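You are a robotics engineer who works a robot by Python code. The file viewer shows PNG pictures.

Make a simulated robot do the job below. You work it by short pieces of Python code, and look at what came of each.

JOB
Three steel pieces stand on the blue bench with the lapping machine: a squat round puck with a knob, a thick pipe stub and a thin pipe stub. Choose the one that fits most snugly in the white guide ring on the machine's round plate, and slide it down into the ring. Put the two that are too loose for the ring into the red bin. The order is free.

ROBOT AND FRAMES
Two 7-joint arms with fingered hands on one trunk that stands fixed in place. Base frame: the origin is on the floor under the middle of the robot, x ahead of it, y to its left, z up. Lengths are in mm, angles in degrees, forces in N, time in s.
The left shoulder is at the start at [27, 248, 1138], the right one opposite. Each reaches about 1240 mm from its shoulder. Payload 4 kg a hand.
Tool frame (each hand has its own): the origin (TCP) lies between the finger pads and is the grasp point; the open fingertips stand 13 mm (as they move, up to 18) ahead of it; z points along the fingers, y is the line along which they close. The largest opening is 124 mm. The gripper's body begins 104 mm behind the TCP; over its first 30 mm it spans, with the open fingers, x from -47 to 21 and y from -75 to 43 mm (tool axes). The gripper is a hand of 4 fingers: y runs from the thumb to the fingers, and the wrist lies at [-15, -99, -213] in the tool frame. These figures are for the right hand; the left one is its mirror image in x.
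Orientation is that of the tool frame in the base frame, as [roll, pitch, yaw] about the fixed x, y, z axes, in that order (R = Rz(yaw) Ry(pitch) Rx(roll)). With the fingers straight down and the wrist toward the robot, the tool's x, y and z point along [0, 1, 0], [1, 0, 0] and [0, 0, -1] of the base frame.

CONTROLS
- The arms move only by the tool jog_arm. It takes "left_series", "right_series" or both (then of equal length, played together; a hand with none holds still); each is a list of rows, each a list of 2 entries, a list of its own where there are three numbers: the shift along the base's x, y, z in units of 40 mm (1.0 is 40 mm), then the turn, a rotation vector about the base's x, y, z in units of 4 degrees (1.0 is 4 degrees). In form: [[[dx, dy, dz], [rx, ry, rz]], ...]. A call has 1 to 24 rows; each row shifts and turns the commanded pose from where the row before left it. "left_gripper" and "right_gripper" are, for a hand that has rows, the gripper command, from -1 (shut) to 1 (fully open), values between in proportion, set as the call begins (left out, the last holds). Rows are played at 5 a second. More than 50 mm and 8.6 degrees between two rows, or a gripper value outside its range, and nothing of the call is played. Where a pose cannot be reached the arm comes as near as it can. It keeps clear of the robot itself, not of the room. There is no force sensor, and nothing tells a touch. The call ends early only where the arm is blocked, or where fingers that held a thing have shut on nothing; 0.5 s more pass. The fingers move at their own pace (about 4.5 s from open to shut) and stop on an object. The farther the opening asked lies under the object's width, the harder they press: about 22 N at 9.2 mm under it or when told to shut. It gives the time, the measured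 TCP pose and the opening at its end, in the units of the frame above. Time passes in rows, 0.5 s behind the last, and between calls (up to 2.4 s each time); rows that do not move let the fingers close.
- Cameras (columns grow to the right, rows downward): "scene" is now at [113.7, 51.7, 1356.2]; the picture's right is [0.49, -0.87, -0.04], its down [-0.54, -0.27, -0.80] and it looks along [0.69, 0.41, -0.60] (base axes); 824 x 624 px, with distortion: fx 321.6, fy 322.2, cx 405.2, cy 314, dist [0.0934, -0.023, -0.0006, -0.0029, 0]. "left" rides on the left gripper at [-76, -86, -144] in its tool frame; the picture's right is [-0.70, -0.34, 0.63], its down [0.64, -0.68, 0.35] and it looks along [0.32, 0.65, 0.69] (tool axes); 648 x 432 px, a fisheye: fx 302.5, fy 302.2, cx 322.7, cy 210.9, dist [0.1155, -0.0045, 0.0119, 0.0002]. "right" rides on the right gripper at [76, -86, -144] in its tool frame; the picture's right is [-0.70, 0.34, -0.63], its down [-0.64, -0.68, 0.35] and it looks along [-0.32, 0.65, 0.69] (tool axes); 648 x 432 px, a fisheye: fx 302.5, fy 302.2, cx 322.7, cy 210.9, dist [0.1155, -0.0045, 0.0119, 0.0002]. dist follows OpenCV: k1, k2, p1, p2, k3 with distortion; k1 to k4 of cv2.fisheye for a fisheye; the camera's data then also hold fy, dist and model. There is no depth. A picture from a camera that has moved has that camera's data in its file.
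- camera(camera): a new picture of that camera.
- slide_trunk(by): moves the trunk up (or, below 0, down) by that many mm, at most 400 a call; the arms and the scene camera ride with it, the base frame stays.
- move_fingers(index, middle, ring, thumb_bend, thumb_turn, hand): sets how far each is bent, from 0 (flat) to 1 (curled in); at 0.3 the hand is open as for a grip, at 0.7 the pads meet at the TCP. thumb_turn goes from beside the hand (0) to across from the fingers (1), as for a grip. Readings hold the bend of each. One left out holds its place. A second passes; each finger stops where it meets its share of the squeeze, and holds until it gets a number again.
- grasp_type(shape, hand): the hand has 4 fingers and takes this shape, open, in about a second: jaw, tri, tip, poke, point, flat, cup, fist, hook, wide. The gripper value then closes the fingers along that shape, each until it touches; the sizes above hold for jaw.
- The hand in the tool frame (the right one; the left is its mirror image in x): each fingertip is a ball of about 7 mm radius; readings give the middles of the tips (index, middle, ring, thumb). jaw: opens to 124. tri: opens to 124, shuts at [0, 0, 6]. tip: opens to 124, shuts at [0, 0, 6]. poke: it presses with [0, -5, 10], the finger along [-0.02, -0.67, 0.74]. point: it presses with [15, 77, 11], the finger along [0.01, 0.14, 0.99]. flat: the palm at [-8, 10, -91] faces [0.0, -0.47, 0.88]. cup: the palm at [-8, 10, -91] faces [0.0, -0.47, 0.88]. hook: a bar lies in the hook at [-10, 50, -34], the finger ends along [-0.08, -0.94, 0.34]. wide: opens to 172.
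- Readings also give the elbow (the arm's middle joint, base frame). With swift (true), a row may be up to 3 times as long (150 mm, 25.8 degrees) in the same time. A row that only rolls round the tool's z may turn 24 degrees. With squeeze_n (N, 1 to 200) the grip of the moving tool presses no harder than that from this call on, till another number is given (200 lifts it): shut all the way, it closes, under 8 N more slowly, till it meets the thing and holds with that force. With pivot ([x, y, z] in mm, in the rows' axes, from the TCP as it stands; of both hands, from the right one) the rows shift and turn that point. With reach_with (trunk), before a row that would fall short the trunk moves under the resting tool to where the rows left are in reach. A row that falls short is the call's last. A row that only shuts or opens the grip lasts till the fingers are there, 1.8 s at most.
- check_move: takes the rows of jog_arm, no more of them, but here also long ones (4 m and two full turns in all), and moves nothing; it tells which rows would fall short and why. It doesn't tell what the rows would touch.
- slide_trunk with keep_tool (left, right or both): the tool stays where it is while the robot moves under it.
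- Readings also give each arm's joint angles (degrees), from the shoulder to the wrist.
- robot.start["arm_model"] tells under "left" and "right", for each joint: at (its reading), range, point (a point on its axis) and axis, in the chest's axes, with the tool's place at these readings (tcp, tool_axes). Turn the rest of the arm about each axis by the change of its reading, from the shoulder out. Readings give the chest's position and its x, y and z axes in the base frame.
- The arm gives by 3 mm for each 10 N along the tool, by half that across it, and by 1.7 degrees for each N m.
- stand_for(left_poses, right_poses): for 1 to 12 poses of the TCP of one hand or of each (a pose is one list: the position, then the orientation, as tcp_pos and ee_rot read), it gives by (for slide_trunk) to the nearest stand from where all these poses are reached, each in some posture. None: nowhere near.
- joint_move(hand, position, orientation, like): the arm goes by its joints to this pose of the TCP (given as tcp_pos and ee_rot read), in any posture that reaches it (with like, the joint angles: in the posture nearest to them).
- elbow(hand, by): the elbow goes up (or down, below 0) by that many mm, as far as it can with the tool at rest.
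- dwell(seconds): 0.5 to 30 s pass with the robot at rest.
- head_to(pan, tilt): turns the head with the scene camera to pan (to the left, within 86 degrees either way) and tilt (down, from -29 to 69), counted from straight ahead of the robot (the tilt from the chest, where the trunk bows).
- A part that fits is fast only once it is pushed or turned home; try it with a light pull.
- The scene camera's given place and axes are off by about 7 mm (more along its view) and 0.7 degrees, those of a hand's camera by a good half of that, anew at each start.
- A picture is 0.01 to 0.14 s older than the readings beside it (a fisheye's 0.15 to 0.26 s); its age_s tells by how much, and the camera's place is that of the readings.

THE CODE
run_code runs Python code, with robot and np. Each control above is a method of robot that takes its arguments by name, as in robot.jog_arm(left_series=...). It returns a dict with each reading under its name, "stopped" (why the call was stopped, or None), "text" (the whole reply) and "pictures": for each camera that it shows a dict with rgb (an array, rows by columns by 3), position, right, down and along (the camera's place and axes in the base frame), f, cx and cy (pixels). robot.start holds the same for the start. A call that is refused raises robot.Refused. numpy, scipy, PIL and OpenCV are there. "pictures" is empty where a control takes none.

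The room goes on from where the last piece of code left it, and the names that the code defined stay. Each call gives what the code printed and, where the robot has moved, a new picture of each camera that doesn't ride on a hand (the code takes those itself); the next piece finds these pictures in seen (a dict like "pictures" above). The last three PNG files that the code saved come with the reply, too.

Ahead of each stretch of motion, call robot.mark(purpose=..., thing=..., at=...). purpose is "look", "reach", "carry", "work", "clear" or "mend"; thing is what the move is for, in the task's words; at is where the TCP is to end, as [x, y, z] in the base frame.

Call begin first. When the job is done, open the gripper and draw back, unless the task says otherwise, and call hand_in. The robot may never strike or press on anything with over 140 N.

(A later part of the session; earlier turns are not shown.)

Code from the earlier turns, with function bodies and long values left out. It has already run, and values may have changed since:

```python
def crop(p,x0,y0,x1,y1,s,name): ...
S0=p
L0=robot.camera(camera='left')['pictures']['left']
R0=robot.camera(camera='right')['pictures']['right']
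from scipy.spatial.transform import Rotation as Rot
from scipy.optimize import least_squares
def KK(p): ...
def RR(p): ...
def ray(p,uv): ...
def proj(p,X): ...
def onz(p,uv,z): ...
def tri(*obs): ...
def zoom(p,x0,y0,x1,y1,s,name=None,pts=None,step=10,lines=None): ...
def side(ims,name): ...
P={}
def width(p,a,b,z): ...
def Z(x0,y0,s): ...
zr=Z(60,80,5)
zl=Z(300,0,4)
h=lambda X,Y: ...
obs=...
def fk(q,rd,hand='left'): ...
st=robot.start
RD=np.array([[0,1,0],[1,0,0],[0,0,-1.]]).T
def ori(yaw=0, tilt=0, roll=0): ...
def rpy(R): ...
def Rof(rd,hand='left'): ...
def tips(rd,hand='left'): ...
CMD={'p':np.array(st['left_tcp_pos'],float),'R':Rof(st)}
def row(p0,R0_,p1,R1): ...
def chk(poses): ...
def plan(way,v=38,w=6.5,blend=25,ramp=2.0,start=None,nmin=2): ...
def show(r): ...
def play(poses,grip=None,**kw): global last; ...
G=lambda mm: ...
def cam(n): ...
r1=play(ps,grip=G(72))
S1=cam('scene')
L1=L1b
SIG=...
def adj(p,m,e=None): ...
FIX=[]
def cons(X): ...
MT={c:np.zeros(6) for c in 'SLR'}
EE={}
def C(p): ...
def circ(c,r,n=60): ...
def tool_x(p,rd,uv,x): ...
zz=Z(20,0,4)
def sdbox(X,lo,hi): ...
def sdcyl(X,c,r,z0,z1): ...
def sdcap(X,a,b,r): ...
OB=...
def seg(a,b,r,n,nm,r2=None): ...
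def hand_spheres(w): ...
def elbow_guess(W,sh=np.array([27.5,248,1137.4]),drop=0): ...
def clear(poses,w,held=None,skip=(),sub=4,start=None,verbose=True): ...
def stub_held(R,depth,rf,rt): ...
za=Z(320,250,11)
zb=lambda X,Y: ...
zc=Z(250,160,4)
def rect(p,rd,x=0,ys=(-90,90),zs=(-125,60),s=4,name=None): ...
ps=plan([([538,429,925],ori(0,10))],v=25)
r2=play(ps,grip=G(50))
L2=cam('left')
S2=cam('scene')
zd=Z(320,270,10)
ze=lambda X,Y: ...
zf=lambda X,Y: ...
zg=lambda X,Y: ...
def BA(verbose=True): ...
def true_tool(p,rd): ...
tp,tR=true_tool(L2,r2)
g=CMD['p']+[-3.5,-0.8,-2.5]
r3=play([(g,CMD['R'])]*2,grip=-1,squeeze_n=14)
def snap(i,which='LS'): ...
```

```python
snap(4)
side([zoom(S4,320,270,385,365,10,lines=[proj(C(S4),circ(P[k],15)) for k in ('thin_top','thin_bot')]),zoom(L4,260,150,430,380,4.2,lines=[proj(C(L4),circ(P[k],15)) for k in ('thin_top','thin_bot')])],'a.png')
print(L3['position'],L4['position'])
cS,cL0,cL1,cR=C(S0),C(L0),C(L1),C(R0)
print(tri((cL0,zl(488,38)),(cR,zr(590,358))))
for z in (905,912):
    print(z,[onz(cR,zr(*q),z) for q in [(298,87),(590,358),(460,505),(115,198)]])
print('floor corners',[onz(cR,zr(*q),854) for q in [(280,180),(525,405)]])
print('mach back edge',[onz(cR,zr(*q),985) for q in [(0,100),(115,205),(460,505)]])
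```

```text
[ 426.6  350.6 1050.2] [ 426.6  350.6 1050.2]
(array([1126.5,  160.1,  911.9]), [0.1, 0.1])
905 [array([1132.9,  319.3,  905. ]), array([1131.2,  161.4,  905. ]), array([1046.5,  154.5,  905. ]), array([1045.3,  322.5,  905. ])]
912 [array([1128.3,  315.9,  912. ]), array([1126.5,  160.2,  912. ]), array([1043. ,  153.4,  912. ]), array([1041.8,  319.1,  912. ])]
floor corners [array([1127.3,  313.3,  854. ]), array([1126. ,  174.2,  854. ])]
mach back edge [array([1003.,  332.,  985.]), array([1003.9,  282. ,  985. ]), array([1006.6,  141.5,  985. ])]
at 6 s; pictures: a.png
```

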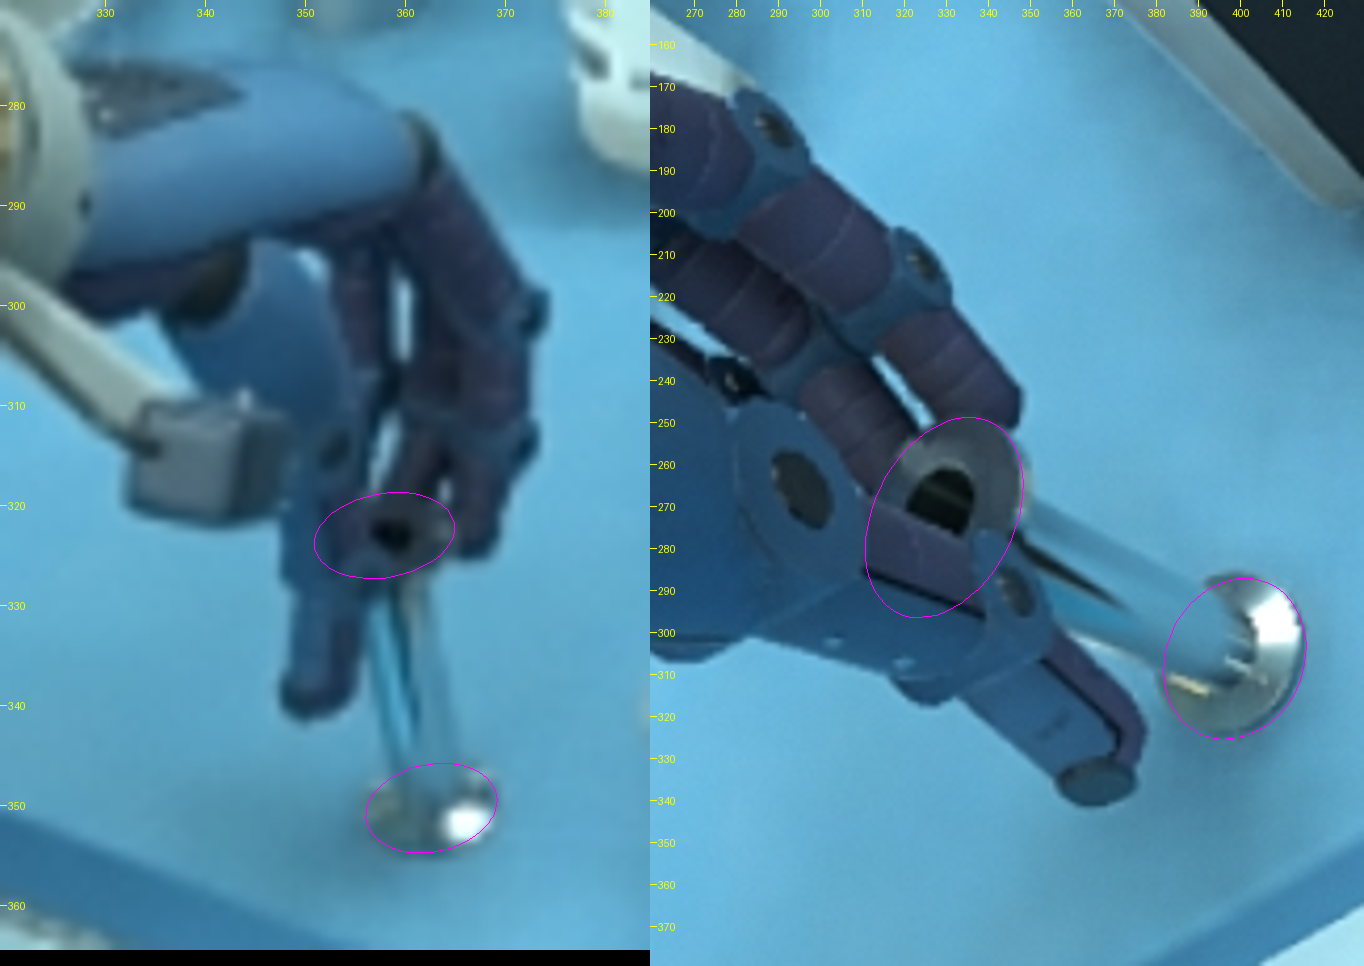

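```python
r4=play([(CMD['p'],CMD['R'])]*2,grip=-1)
snap(4)
side([zoom(S4,320,270,385,365,10,lines=[proj(C(S4),circ(P[k],15)) for k in ('thin_top','thin_bot')]),zoom(L4,260,150,430,380,4.2,pts=proj(C(L4),tips(r4)),lines=[proj(C(L4),circ(P[k],15)) for k in ('thin_top','thin_bot')])],'a.png')
```

```text
t 7.0 stopped None tcp [536.9, 426.5, 923.5] rot [169.9, -0.1, 90.1] cmd [534.5 428.2 922.5] [170.   0.  90.] w 26.6
 tips [[-7.8, 21.3, 4.9], [8.7, 21.7, 5.2], [25.3, 14.3, -0.6], [-0.3, -17.9, 8.4]] bend [0.61, 0.61, 0.65, 0.62, 1.0] 
 q [-18.2, 85.3, 22.5, 139.6, 48.9, -62.9, 56.2] elbow [46.3, 769.5, 1097.3] chest [-9.2, 3.2, 1137.8]
at 7 s; pictures: scene, a.png
```

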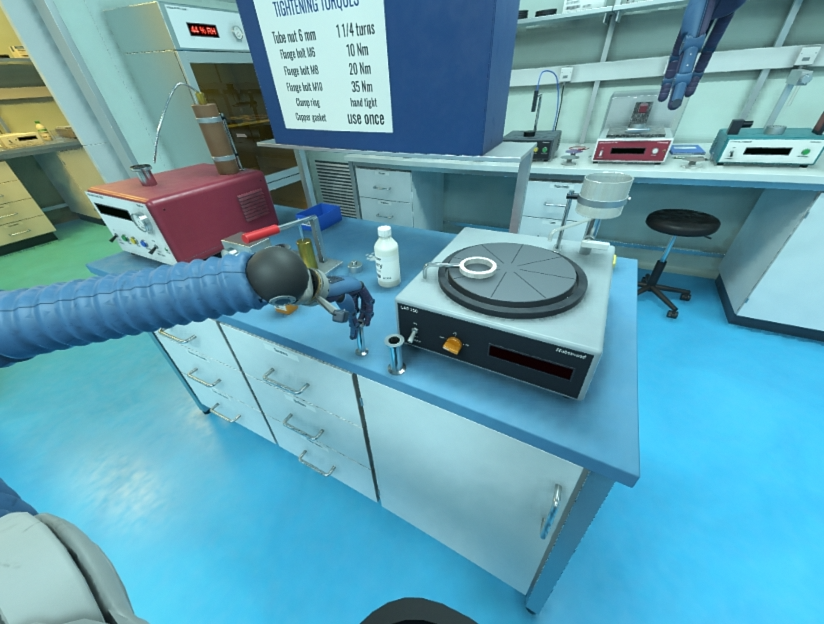

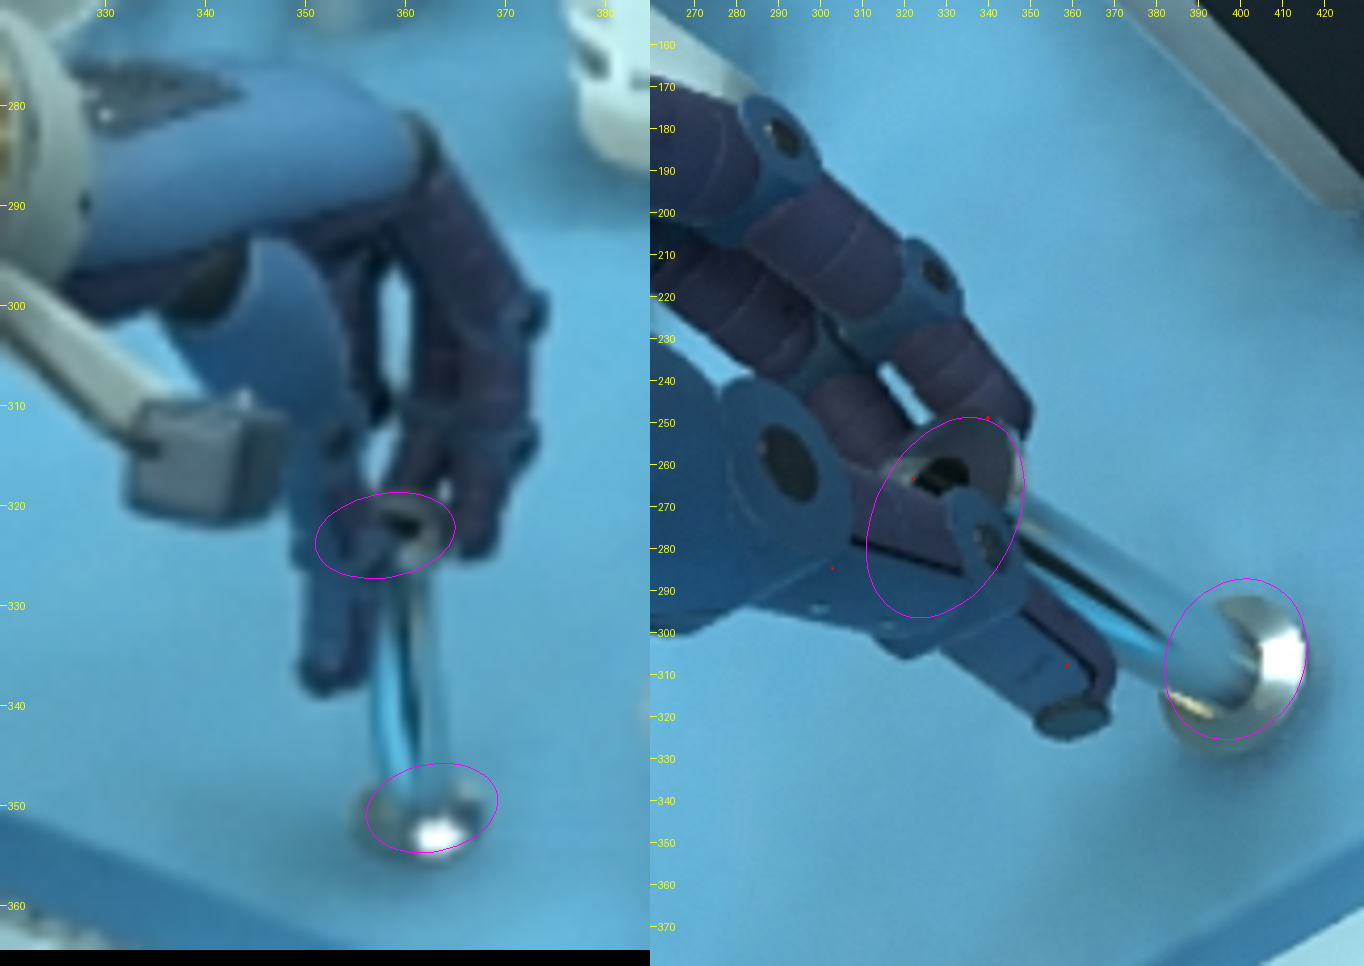

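```python
robot.mark(purpose='carry',thing='thin pipe stub',at=[1078,208,926])
ps=plan([(CMD['p']+[0,0,45],CMD['R'])],v=16)
r5=play(ps)
snap(5)
side([zoom(S5,320,255,385,360,9),zoom(L5,260,150,450,380,4.2,pts=proj(C(L5),tips(r5)))],'a.png')
```

```text
t 8.4 stopped None tcp [536.0, 427.2, 968.4] rot [169.9, -0.1, 90.1] cmd [534.5 428.2 967.5] [170.   0.  90.] w 26.5
 tips [[-7.4, 20.2, 4.6], [9.7, 21.2, 4.8], [25.3, 14.3, -0.6], [-0.3, -17.9, 8.4]] bend [0.61, 0.61, 0.66, 0.62, 1.0] 
 q [-14.8, 86.1, 25.7, 139.5, 55.4, -66.2, 53.9] elbow [50.4, 765.3, 1111.4] chest [-9.2, 3.3, 1137.8]
at 8 s; pictures: scene, a.png
```

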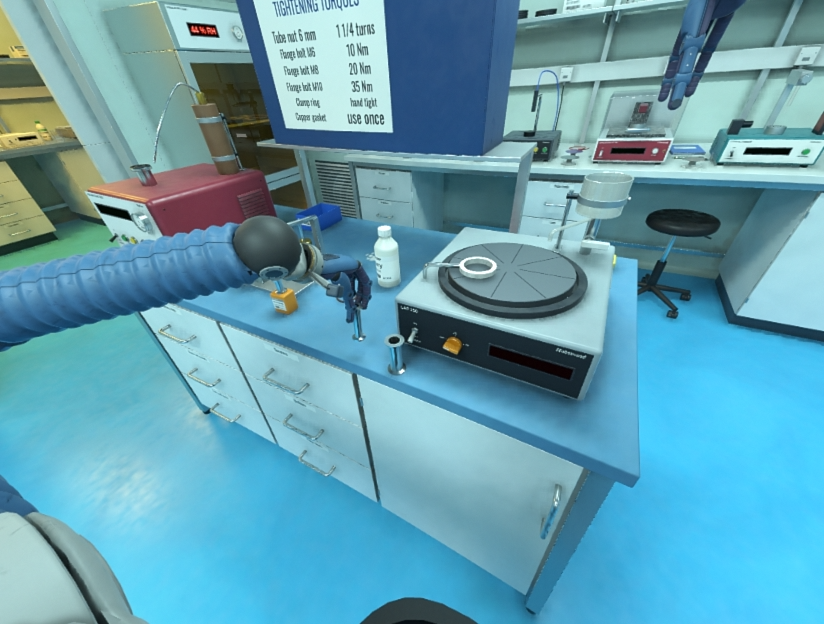

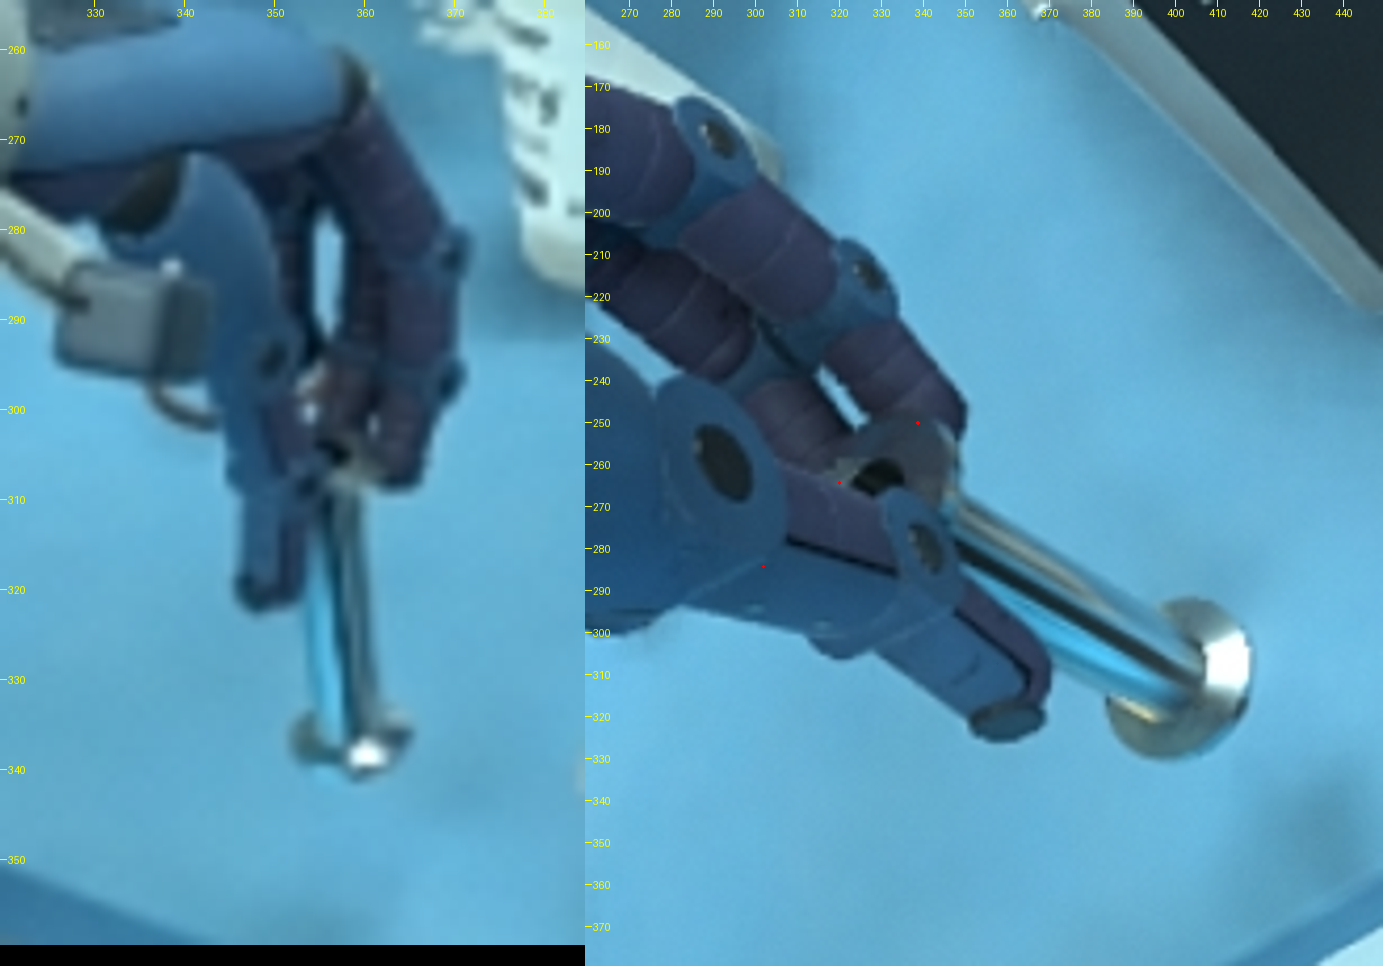

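```python
def fit_stub(views,rd,x0=(0,5,-7,-15,0)):
    R=Rof(rd);t=np.array(rd['left_tcp_pos'])
    def ends(x):
        a=np.array([np.tan(np.radians(x[4])),np.tan(np.radians(x[3])),1]);a/=np.linalg.norm(a);return np.array([x[:3],x[:3]+79.2*a]),a
    def f(x):
        E=ends(x)[0]@R.T+t;r=[]
        for p,u0,u1 in views:
            q=adj(p,MT[p['cam']])
            if u0 is not None:r+=list(proj(q,E[0])-u0)
            if u1 is not None:r+=list(proj(q,E[1])-u1)
        return np.r_[r,(np.array(x[:3])-x0[:3])/6]
    s=least_squares(f,np.array(x0,float));print('top',s.x[:3],'lean y,x',s.x[3:],'res',s.fun);return ends(s.x)
Ethin,athin=fit_stub([(L5,(328.5,266.5),(400.7,310.7)),(S5,(356.7,304.3),(358.5,336.3))],r5);print(Ethin)
def ring3(c,a,r,n=40):
    u=np.cross(a,[1,0,0]);u/=np.linalg.norm(u);v=np.cross(a,u);t=np.linspace(0,2*np.pi,n);return c+r*(np.outer(np.cos(t),u)+np.outer(np.sin(t),v))
def W(rd,X): return np.array(X)@Rof(rd).T+rd['left_tcp_pos']
def held_of(E,a,rf,rt):
    S=[(E[0]+a*z,rt,'held') for z in np.linspace(rt,80-rt,6)]
    for z in (2,78): S+=[(q,2,'held') for q in ring3(E[0]+a*z,a,rf-2,13)]
    return S
Hthin=held_of(Ethin,athin,15,8.5)
side([zoom(S5,320,255,385,360,9,lines=[proj(C(S5),W(r5,ring3(e,athin,15))) for e in Ethin]),zoom(L5,260,150,450,380,4.2,lines=[proj(C(L5),W(r5,ring3(e,athin,15))) for e in Ethin])],'a.png')
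OB.update({'shelf':lambda X:sdbox(X,[1041,243,1150],[1245,1200,1166]),'machine':lambda X:sdbox(X,[585,-20,850],[1006,362,987]),
'post':lambda X:sdcyl(X,(937,103),9,980,1124),'cup':lambda X:sdcyl(X,(924,46),46,1070,1158),'plate':lambda X:sdcyl(X,(758,174),140,980,1012),'ring':lambda X:sdcyl(X,(717.5,229),38,1000,1027),
'bin':lambda X:np.min([sdbox(X,[1124,157,850],[1128,319,912]),sdbox(X,[1028,157,850],[1032,319,912]),sdbox(X,[1028,157,850],[1128,163,912]),sdbox(X,[1028,314,850],[1128,319,912])],axis=0)})
def hand_spheres(w):
    y=w/2+7;S=[(np.array([15,-99,-213.]),51,'wrist')]+seg([15,-72,-177],[15,-56,-156],36,3,'flange')+[(np.array([-79,-92,-151.]),19,'cam')]+seg([-79,-92,-151],[-15,-60,-165],9,4,'cam')
    for x0,x1,z in [(-12,-8,5),(11,9,5),(35,25,0)]:
        S+=seg([x0*.6+4,-40,-130],[x0,28,-90],15,5,'palm',13)+seg([x0,28,-90],[(x0+x1)/2,38+y*.3,-48],10,4,'fing')+seg([(x0+x1)/2,38+y*.3,-48],[x1,17+y*.7,-17],9,3,'fing',8)+seg([x1,17+y*.7,-17],[x1,y,z],8,3,'fing',7)
    S+=seg([-6,-18,-108],[0,-4-y*.65,-57],19,4,'thumb',13)+seg([0,-4-y*.65,-57],[0,-y-3,6],12,6,'thumb',9)
    return S
c0=CMD['p']
wayA=[(c0+[0,0,70],ori(0,10)),([565,400,1125],ori(-3,14)),([800,270,1130],ori(-15,26)),([975,212,1095],ori(-18,28))]
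wayB=[([1020,205,1075],ori(-18,28)),([1058,202,1020],ori(-18,20)),([1080,200,975],ori(-18,16)),([1080,200,927],ori(-18,16))]
ps=plan(wayA,v=45,blend=35);print(len(ps));_=clear(ps,27,Hthin)
pb=plan(wayB,start=wayA[-1],v=28);print(len(pb));_=clear(pb,27,Hthin,start=wayA[-1])
_=clear([wayB[-1]],50,start=wayB[-1])
print(chk(ps)['text']);print(chk(wayA+wayB)['text'])
```

```text
top [-2.6  7.2 -8.2] lean y,x [-16.    0.7] res [-0.1 -0.3 -0.  -0.1 -0.8  1.  -0.1  0.3 -0.4  0.4 -0.2]
[[ -2.6   7.2  -8.2]
 [ -1.7 -14.7  67.9]]
16
{'plate': (30.6, 'held', 12), 'ringarm': (31.3, 'held', 6), 'shelf': (31.8, 'fing', 15), 'machine': (37.6, 'held', 15), 'ring': (41.3, 'held', 9)} reach 781
10
{'shelf': (-4.7, 'palm', 3), 'bin': (19.2, 'held', 7), 'machine': (20.5, 'held', 2), 'plate': (29.7, 'cam', 9), 'post': (34.3, 'cam', 9), 'ringarm': (49.9, 'forearm', 9), 'cup': (54.3, 'cam', 7)} reach 911
{'bin': (8.6, 'thumb', 0), 'machine': (18.7, 'thumb', 0), 'plate': (29.7, 'cam', 0), 'post': (34.3, 'cam', 0), 'ringarm': (49.9, 'forearm', 0), 'cup': (57.9, 'cam', 0)} reach 911
every row is in reach
left fingertips at the last pose, as now bent (base frame): [[994.0, 196.0, 1102.0], [1000.0, 213.0, 1102.0], [997.0, 230.0, 1103.0], [965.0, 214.0, 1081.0]]
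every row is in reach
left fingertips at the last pose, as now bent (base frame): [[1100.0, 184.0, 929.0], [1105.0, 200.0, 929.0], [1103.0, 218.0, 932.0], [1068.0, 203.0, 915.0]]
at 8 s; pictures: scene, a.png
```

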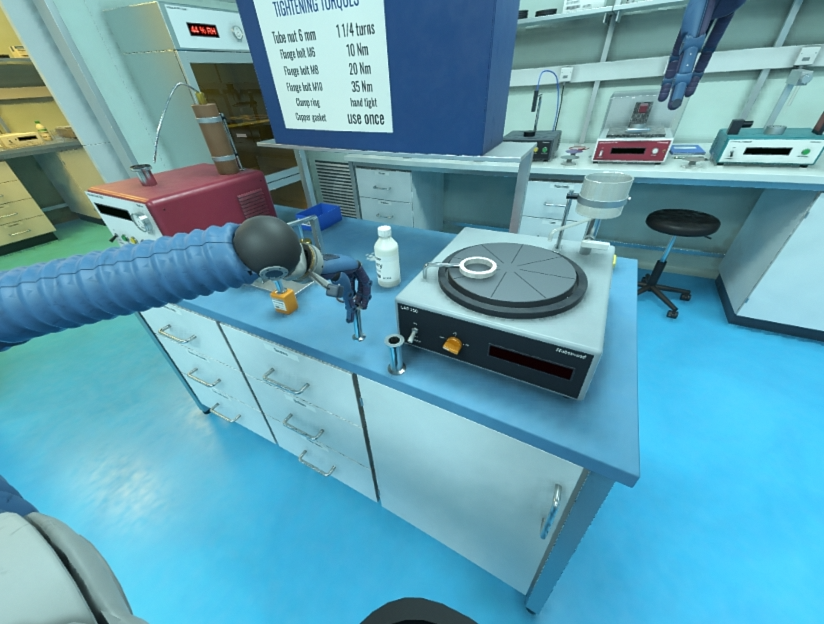

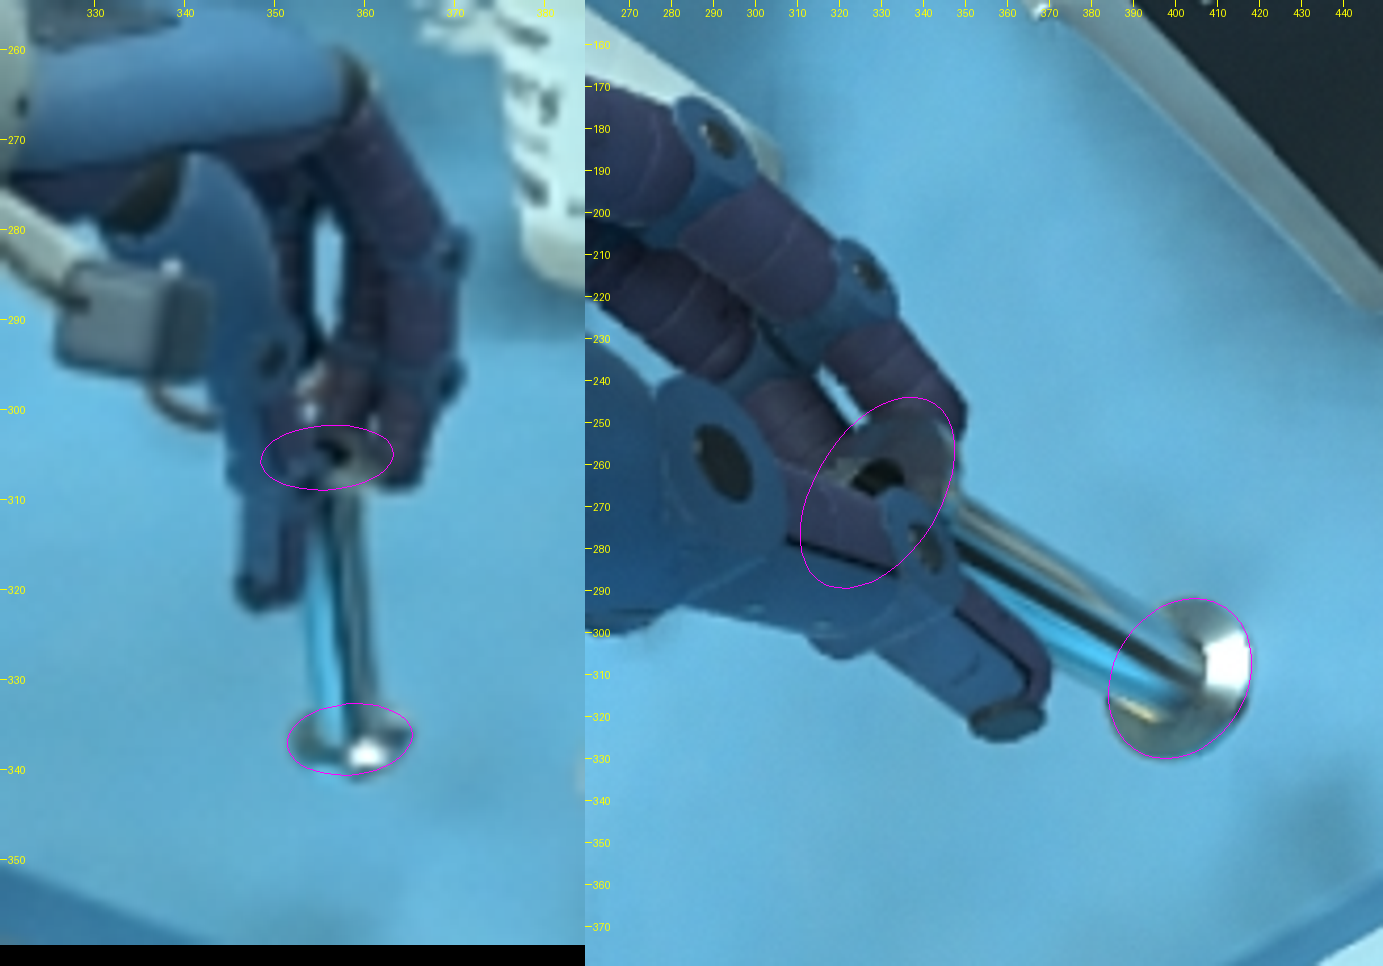

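```python
from scipy.optimize import minimize
def pose_clear(V,w,held,obs_=('shelf','box','machine','plate','ring','ringarm','post','cup','nozzle','bin')):
    S=hand_spheres(w)+(held or []);c=np.array([s[0] for s in S],float);r=np.array([s[1] for s in S])
    R=(Rot.from_euler('z',V[:,3:4],degrees=True)*Rot.from_euler('x',V[:,5:6],degrees=True)*Rot.from_euler('y',-V[:,4:5],degrees=True)).as_matrix()@RD
    X=np.einsum('nij,kj->nki',R,c)+V[:,None,:3]
    E=np.array([elbow_guess(x[0],drop=8)[0] for x in X]);F=X[:,:1]+(E[:,None]-X[:,:1])*np.linspace(.1,1,10)[None,:,None]
    XX=np.concatenate([X,F],1);rr=np.r_[r,np.linspace(48,62,10)]
    return np.array([(OB[k](XX.reshape(-1,3)).reshape(len(V),-1)-rr).min(1)+(12 if k=='bin' else 0) for k in obs_])
def dense(Wp,n=6): return np.concatenate([np.linspace(Wp[i],Wp[i+1],n,endpoint=False) for i in range(len(Wp)-1)]+[Wp[-1:]])
def optimise(Wp,w,held,want=30):
    Wp=np.array(Wp,float)
    def f(x):
        Q=Wp.copy();Q[1:-1]=x.reshape(-1,6);d=pose_clear(dense(Q),w,held)
        return np.r_[np.maximum(0,want-d).ravel(),((Q-Wp)[1:-1]*[.05,.05,.05,.25,.25,.5]).ravel(),(np.diff(Q[:,3:],axis=0)*.2).ravel()]
    s=least_squares(f,Wp[1:-1].ravel(),diff_step=None,max_nfev=40);Q=Wp.copy();Q[1:-1]=s.x.reshape(-1,6);print(Q);print(pose_clear(dense(Q),w,held).min(1));return Q
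toway=lambda Q:[(q[:3],ori(*q[3:])) for q in np.array(Q,float)]
Q=optimise([[800,270,1130,-10,28,0],[975,212,1080,-12,36,0],[1020,205,1055,-12,36,0],[1058,202,1010,-12,24,0],[1082,200,965,-12,16,0],[1082,200,927,-14,16,0]],27,Hthin)
```

```text
[[ 800.   270.  1130.   -10.    28.     0. ]
 [ 988.2  194.6 1101.6  -11.9   33.9    0.3]
 [1037.1  156.7 1058.2  -13.9   34.1    0.6]
 [1066.1  184.2 1005.8  -15.2   27.2    0.1]
 [1083.7  230.8  991.9  -13.9   20.6   -0.6]
 [1082.   200.   927.   -14.    16.     0. ]]
[29.7 70.2 23.9 33.8 52.6 31.7 23.8 29.9 42.8 29.8]
at 8 s; pictures: none, as the robot has not moved
```

```python
def optimise(Wp,w,held,want=24):
    Wp=np.array(Wp,float)
    def f(x):
        Q=Wp.copy();Q[1:-1]=x.reshape(-1,6);d=pose_clear(dense(Q),w,held)
        return np.r_[np.maximum(0,want-d).ravel(),((Q-Wp)[1:-1]*[.15,.3,.15,.3,.3,.6]).ravel(),(np.diff(Q[1:,[1,3,4,5]],axis=0)*.25).ravel()]
    s=least_squares(f,Wp[1:-1].ravel(),max_nfev=40);Q=Wp.copy();Q[1:-1]=s.x.reshape(-1,6);print(Q);print(pose_clear(dense(Q),w,held).min(1));return Q
Q=optimise([[800,265,1130,-10,28,0],[985,198,1085,-14,36,0],[1030,190,1050,-14,36,0],[1060,192,1008,-14,26,0],[1080,196,962,-14,17,0],[1080,198,927,-14,16,0]],27,Hthin)
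wayA=[(c0+[0,0,70],ori(0,10)),([565,400,1128],ori(-3,14)),([800,265,1135],ori(-10,26)),(Q[1,:3],ori(*Q[1,3:]))]
ps=plan(wayA,v=45,blend=35);print(len(ps));_=clear(ps,27,Hthin)
pb=plan(toway(Q[2:]),start=wayA[-1],v=28,blend=15);print(len(pb));_=clear(pb,27,Hthin,start=wayA[-1])
print(chk(ps)['text'])
```

```text
[[ 800.   265.  1130.   -10.    28.     0. ]
 [ 990.4  195.1 1089.6  -13.3   38.2    0.2]
 [1032.1  191.5 1042.9  -12.7   37.9    0.3]
 [1063.4  192.8 1006.4  -13.7   29.     0.1]
 [1081.6  196.4  962.7  -15.9   20.4   -0.7]
 [1080.   198.   927.   -14.    16.     0. ]]
[ 23.3 100.8  22.3  32.5  51.6  31.2  21.9  45.3  38.6  24. ]
17
{'plate': (33.7, 'held', 13), 'shelf': (33.8, 'fing', 16), 'machine': (34.4, 'held', 16), 'ringarm': (34.5, 'held', 7), 'ring': (43.5, 'held', 9)} reach 765
9
{'bin': (11.8, 'held', 5), 'post': (21.9, 'cam', 8), 'machine': (22.3, 'thumb', 8), 'shelf': (22.8, 'palm', 3), 'plate': (32.5, 'cam', 8), 'nozzle': (41.7, 'cam', 3), 'cup': (45.8, 'cam', 5), 'ringarm': (46.7, 'forearm', 8)} reach 907
every row is in reach
left fingertips at the last pose, as now bent (base frame): [[1010.0, 182.0, 1100.0], [1014.0, 198.0, 1100.0], [1010.0, 215.0, 1100.0], [984.0, 196.0, 1073.0]]
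at 8 s; pictures: scene
```

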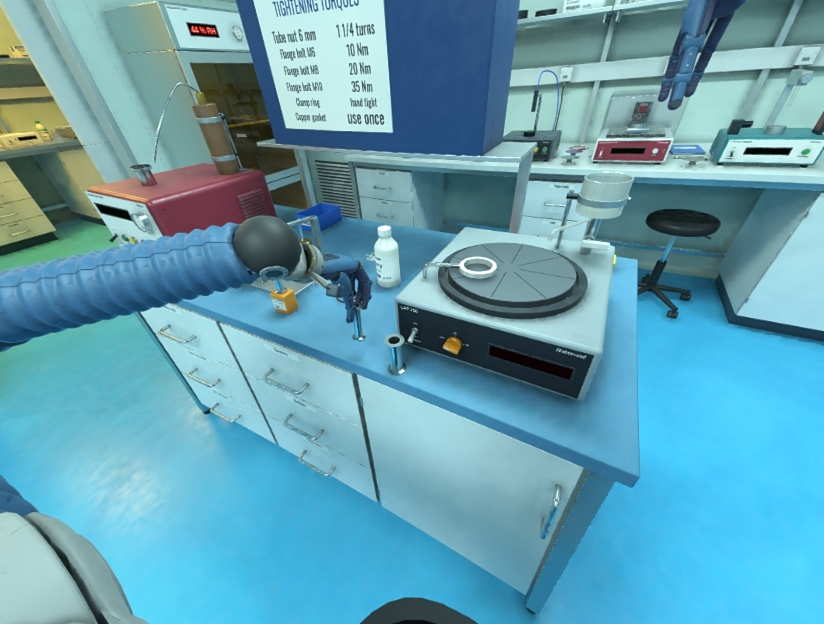

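```python
r6=play(ps)
snap(6,'LSR')
zoom(L6,0,0,648,432,2,'a.png',step=50)
zoom(R6,0,0,324,300,4,'b.png',step=20)
zoom(S6,300,80,660,340,4,'c.png',step=20)
```

```text
t 10.1 stopped stopped in row 6 (left hand): the held thing left the tool; the commanded pose is now the measured one tcp [580.2, 394.8, 1124.1] rot [165.6, 0.1, 87.0] cmd [ 990.4  195.1 1089.6] [141.8  -0.2  76.7] w 0.0
 tips [[-7.5, 11.2, 4.8], [9.6, 11.5, 5.3], [25.0, 8.3, -0.2], [0.0, -3.9, 5.7]] bend [0.67, 0.68, 0.7, 0.7, 1.0] 
 q [-10.2, 102.0, 33.9, 133.3, 71.0, -61.2, 55.0] elbow [88.0, 750.8, 1255.9] chest [-9.1, 3.5, 1138.2]
time_s: 10.1
left_tcp_pos: [580.2, 394.8, 1124.1]
left_ee_rot: [165.6, 0.1, 87.0]
left_grip_width: 0.0
left_shape: jaw
left_bend: [0.67, 0.68, 0.7, 0.7, 1.0]
left_fingertips: [[-7.5, 11.2, 4.8], [9.6, 11.5, 5.3], [25.0, 8.3, -0.2], [0.0, -3.9, 5.7]]
left_joint angles: [-10.2, 102.0, 33.9, 133.3, 71.0, -61.2, 55.0]
left_elbow: [88.0, 750.8, 1255.9]
right_tcp_pos: [869.3, -2.3, 1284.0]
right_ee_rot: [-179.7, 0.2, 90.0]
right_grip_width: 123.9
right_shape: jaw
right_bend: [0.3, 0.3, 0.3, 0.3, 0.98]
right_fingertips: [[8.1, 69.3, 4.3], [-8.2, 68.4, 4.7], [-26.4, 69.7, -0.2], [-0.2, -68.8, 1.5]]
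right_joint angles: [122.9, 18.9, -93.2, 71.9, -96.1, 81.6, -126.3]
right_elbow: [469.7, -381.5, 1375.4]
left joints allow a turn about the tool's z of: [220.0, -130.0]
trunk travel left (down, up): [-297.0, 181.0]
chest position: [-9.1, 3.5, 1138.2]
chest axes: [[0.9965, -0.0003, -0.0839], [0.0, 1.0, -0.0034], [0.0839, 0.0034, 0.9965]]
head pan, tilt: [29.3, 32.6]
stopped in row 6 (left hand): the held thing left the tool; the commanded pose is now the measured one
at 10 s; pictures: scene, a.png, b.png, c.png
```

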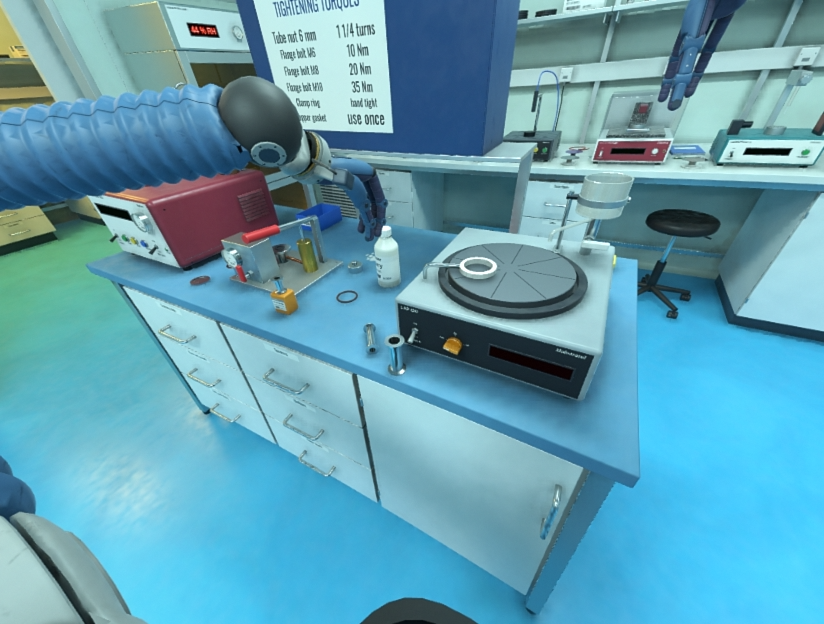

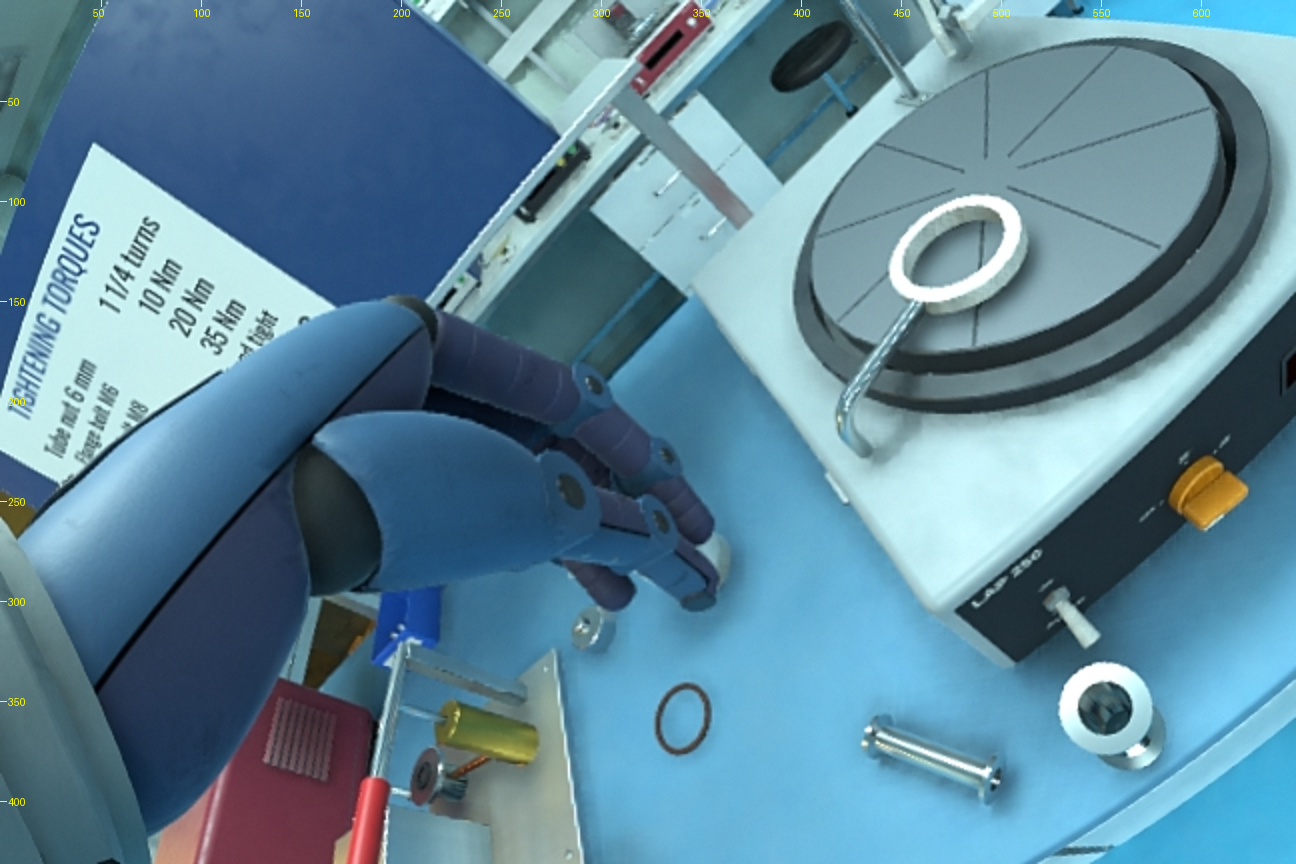

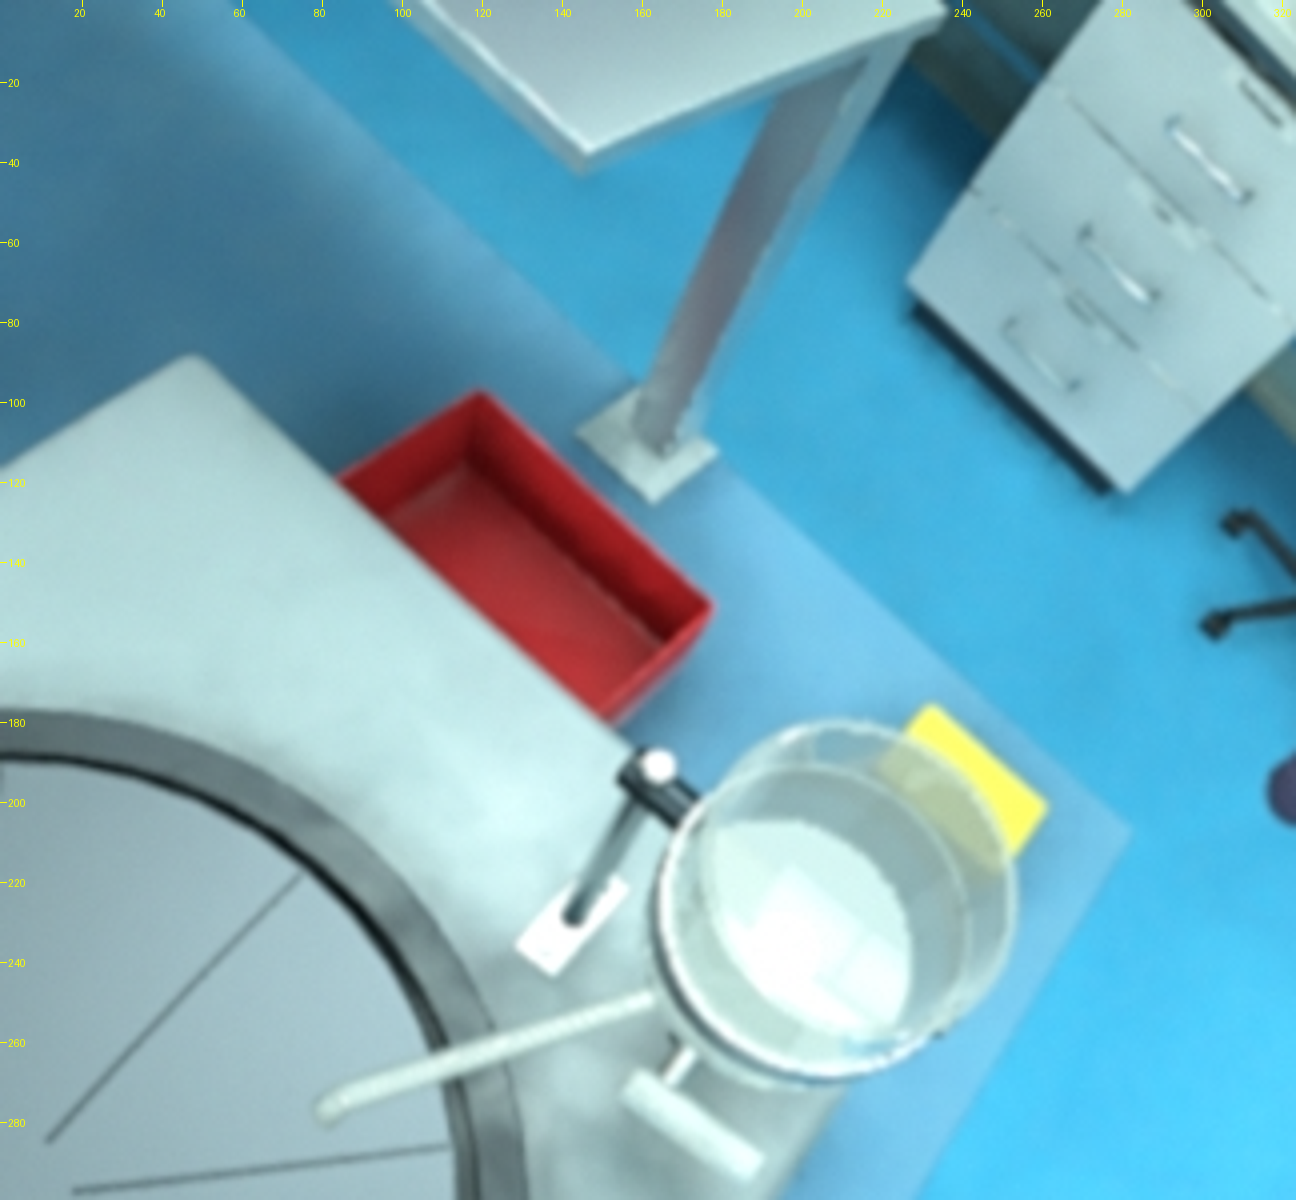

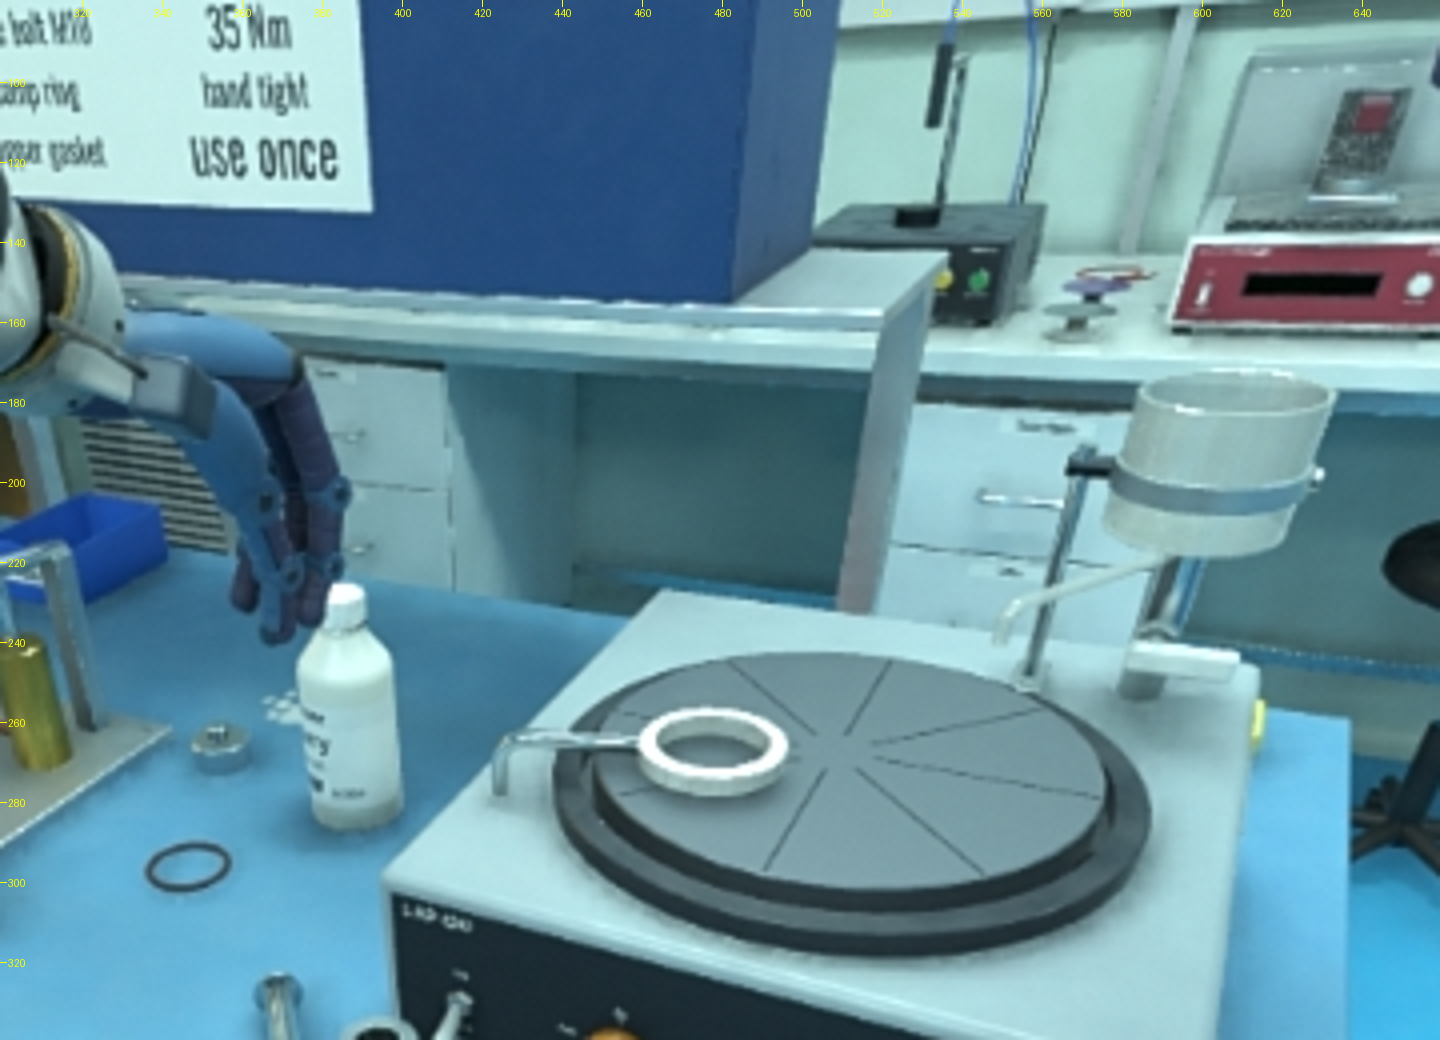

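```python
CMD['p']=np.array(r6['left_tcp_pos'],float);CMD['R']=Rof(r6)
snap(7)
side([zoom(L6,400,300,600,432,3.6),zoom(L7,400,300,600,432,3.6)],'a.png')
side([zoom(S6,320,290,430,400,6),zoom(S7,320,290,430,400,6)],'b.png')
zoom(S7,0,0,824,624,1.5,'c.png',step=100)
print(L6['position'],L7['position'])
```

```text
[ 453.7  325.1 1242. ] [ 453.7  325.1 1242. ]
at 10 s; pictures: a.png, b.png, c.png
```

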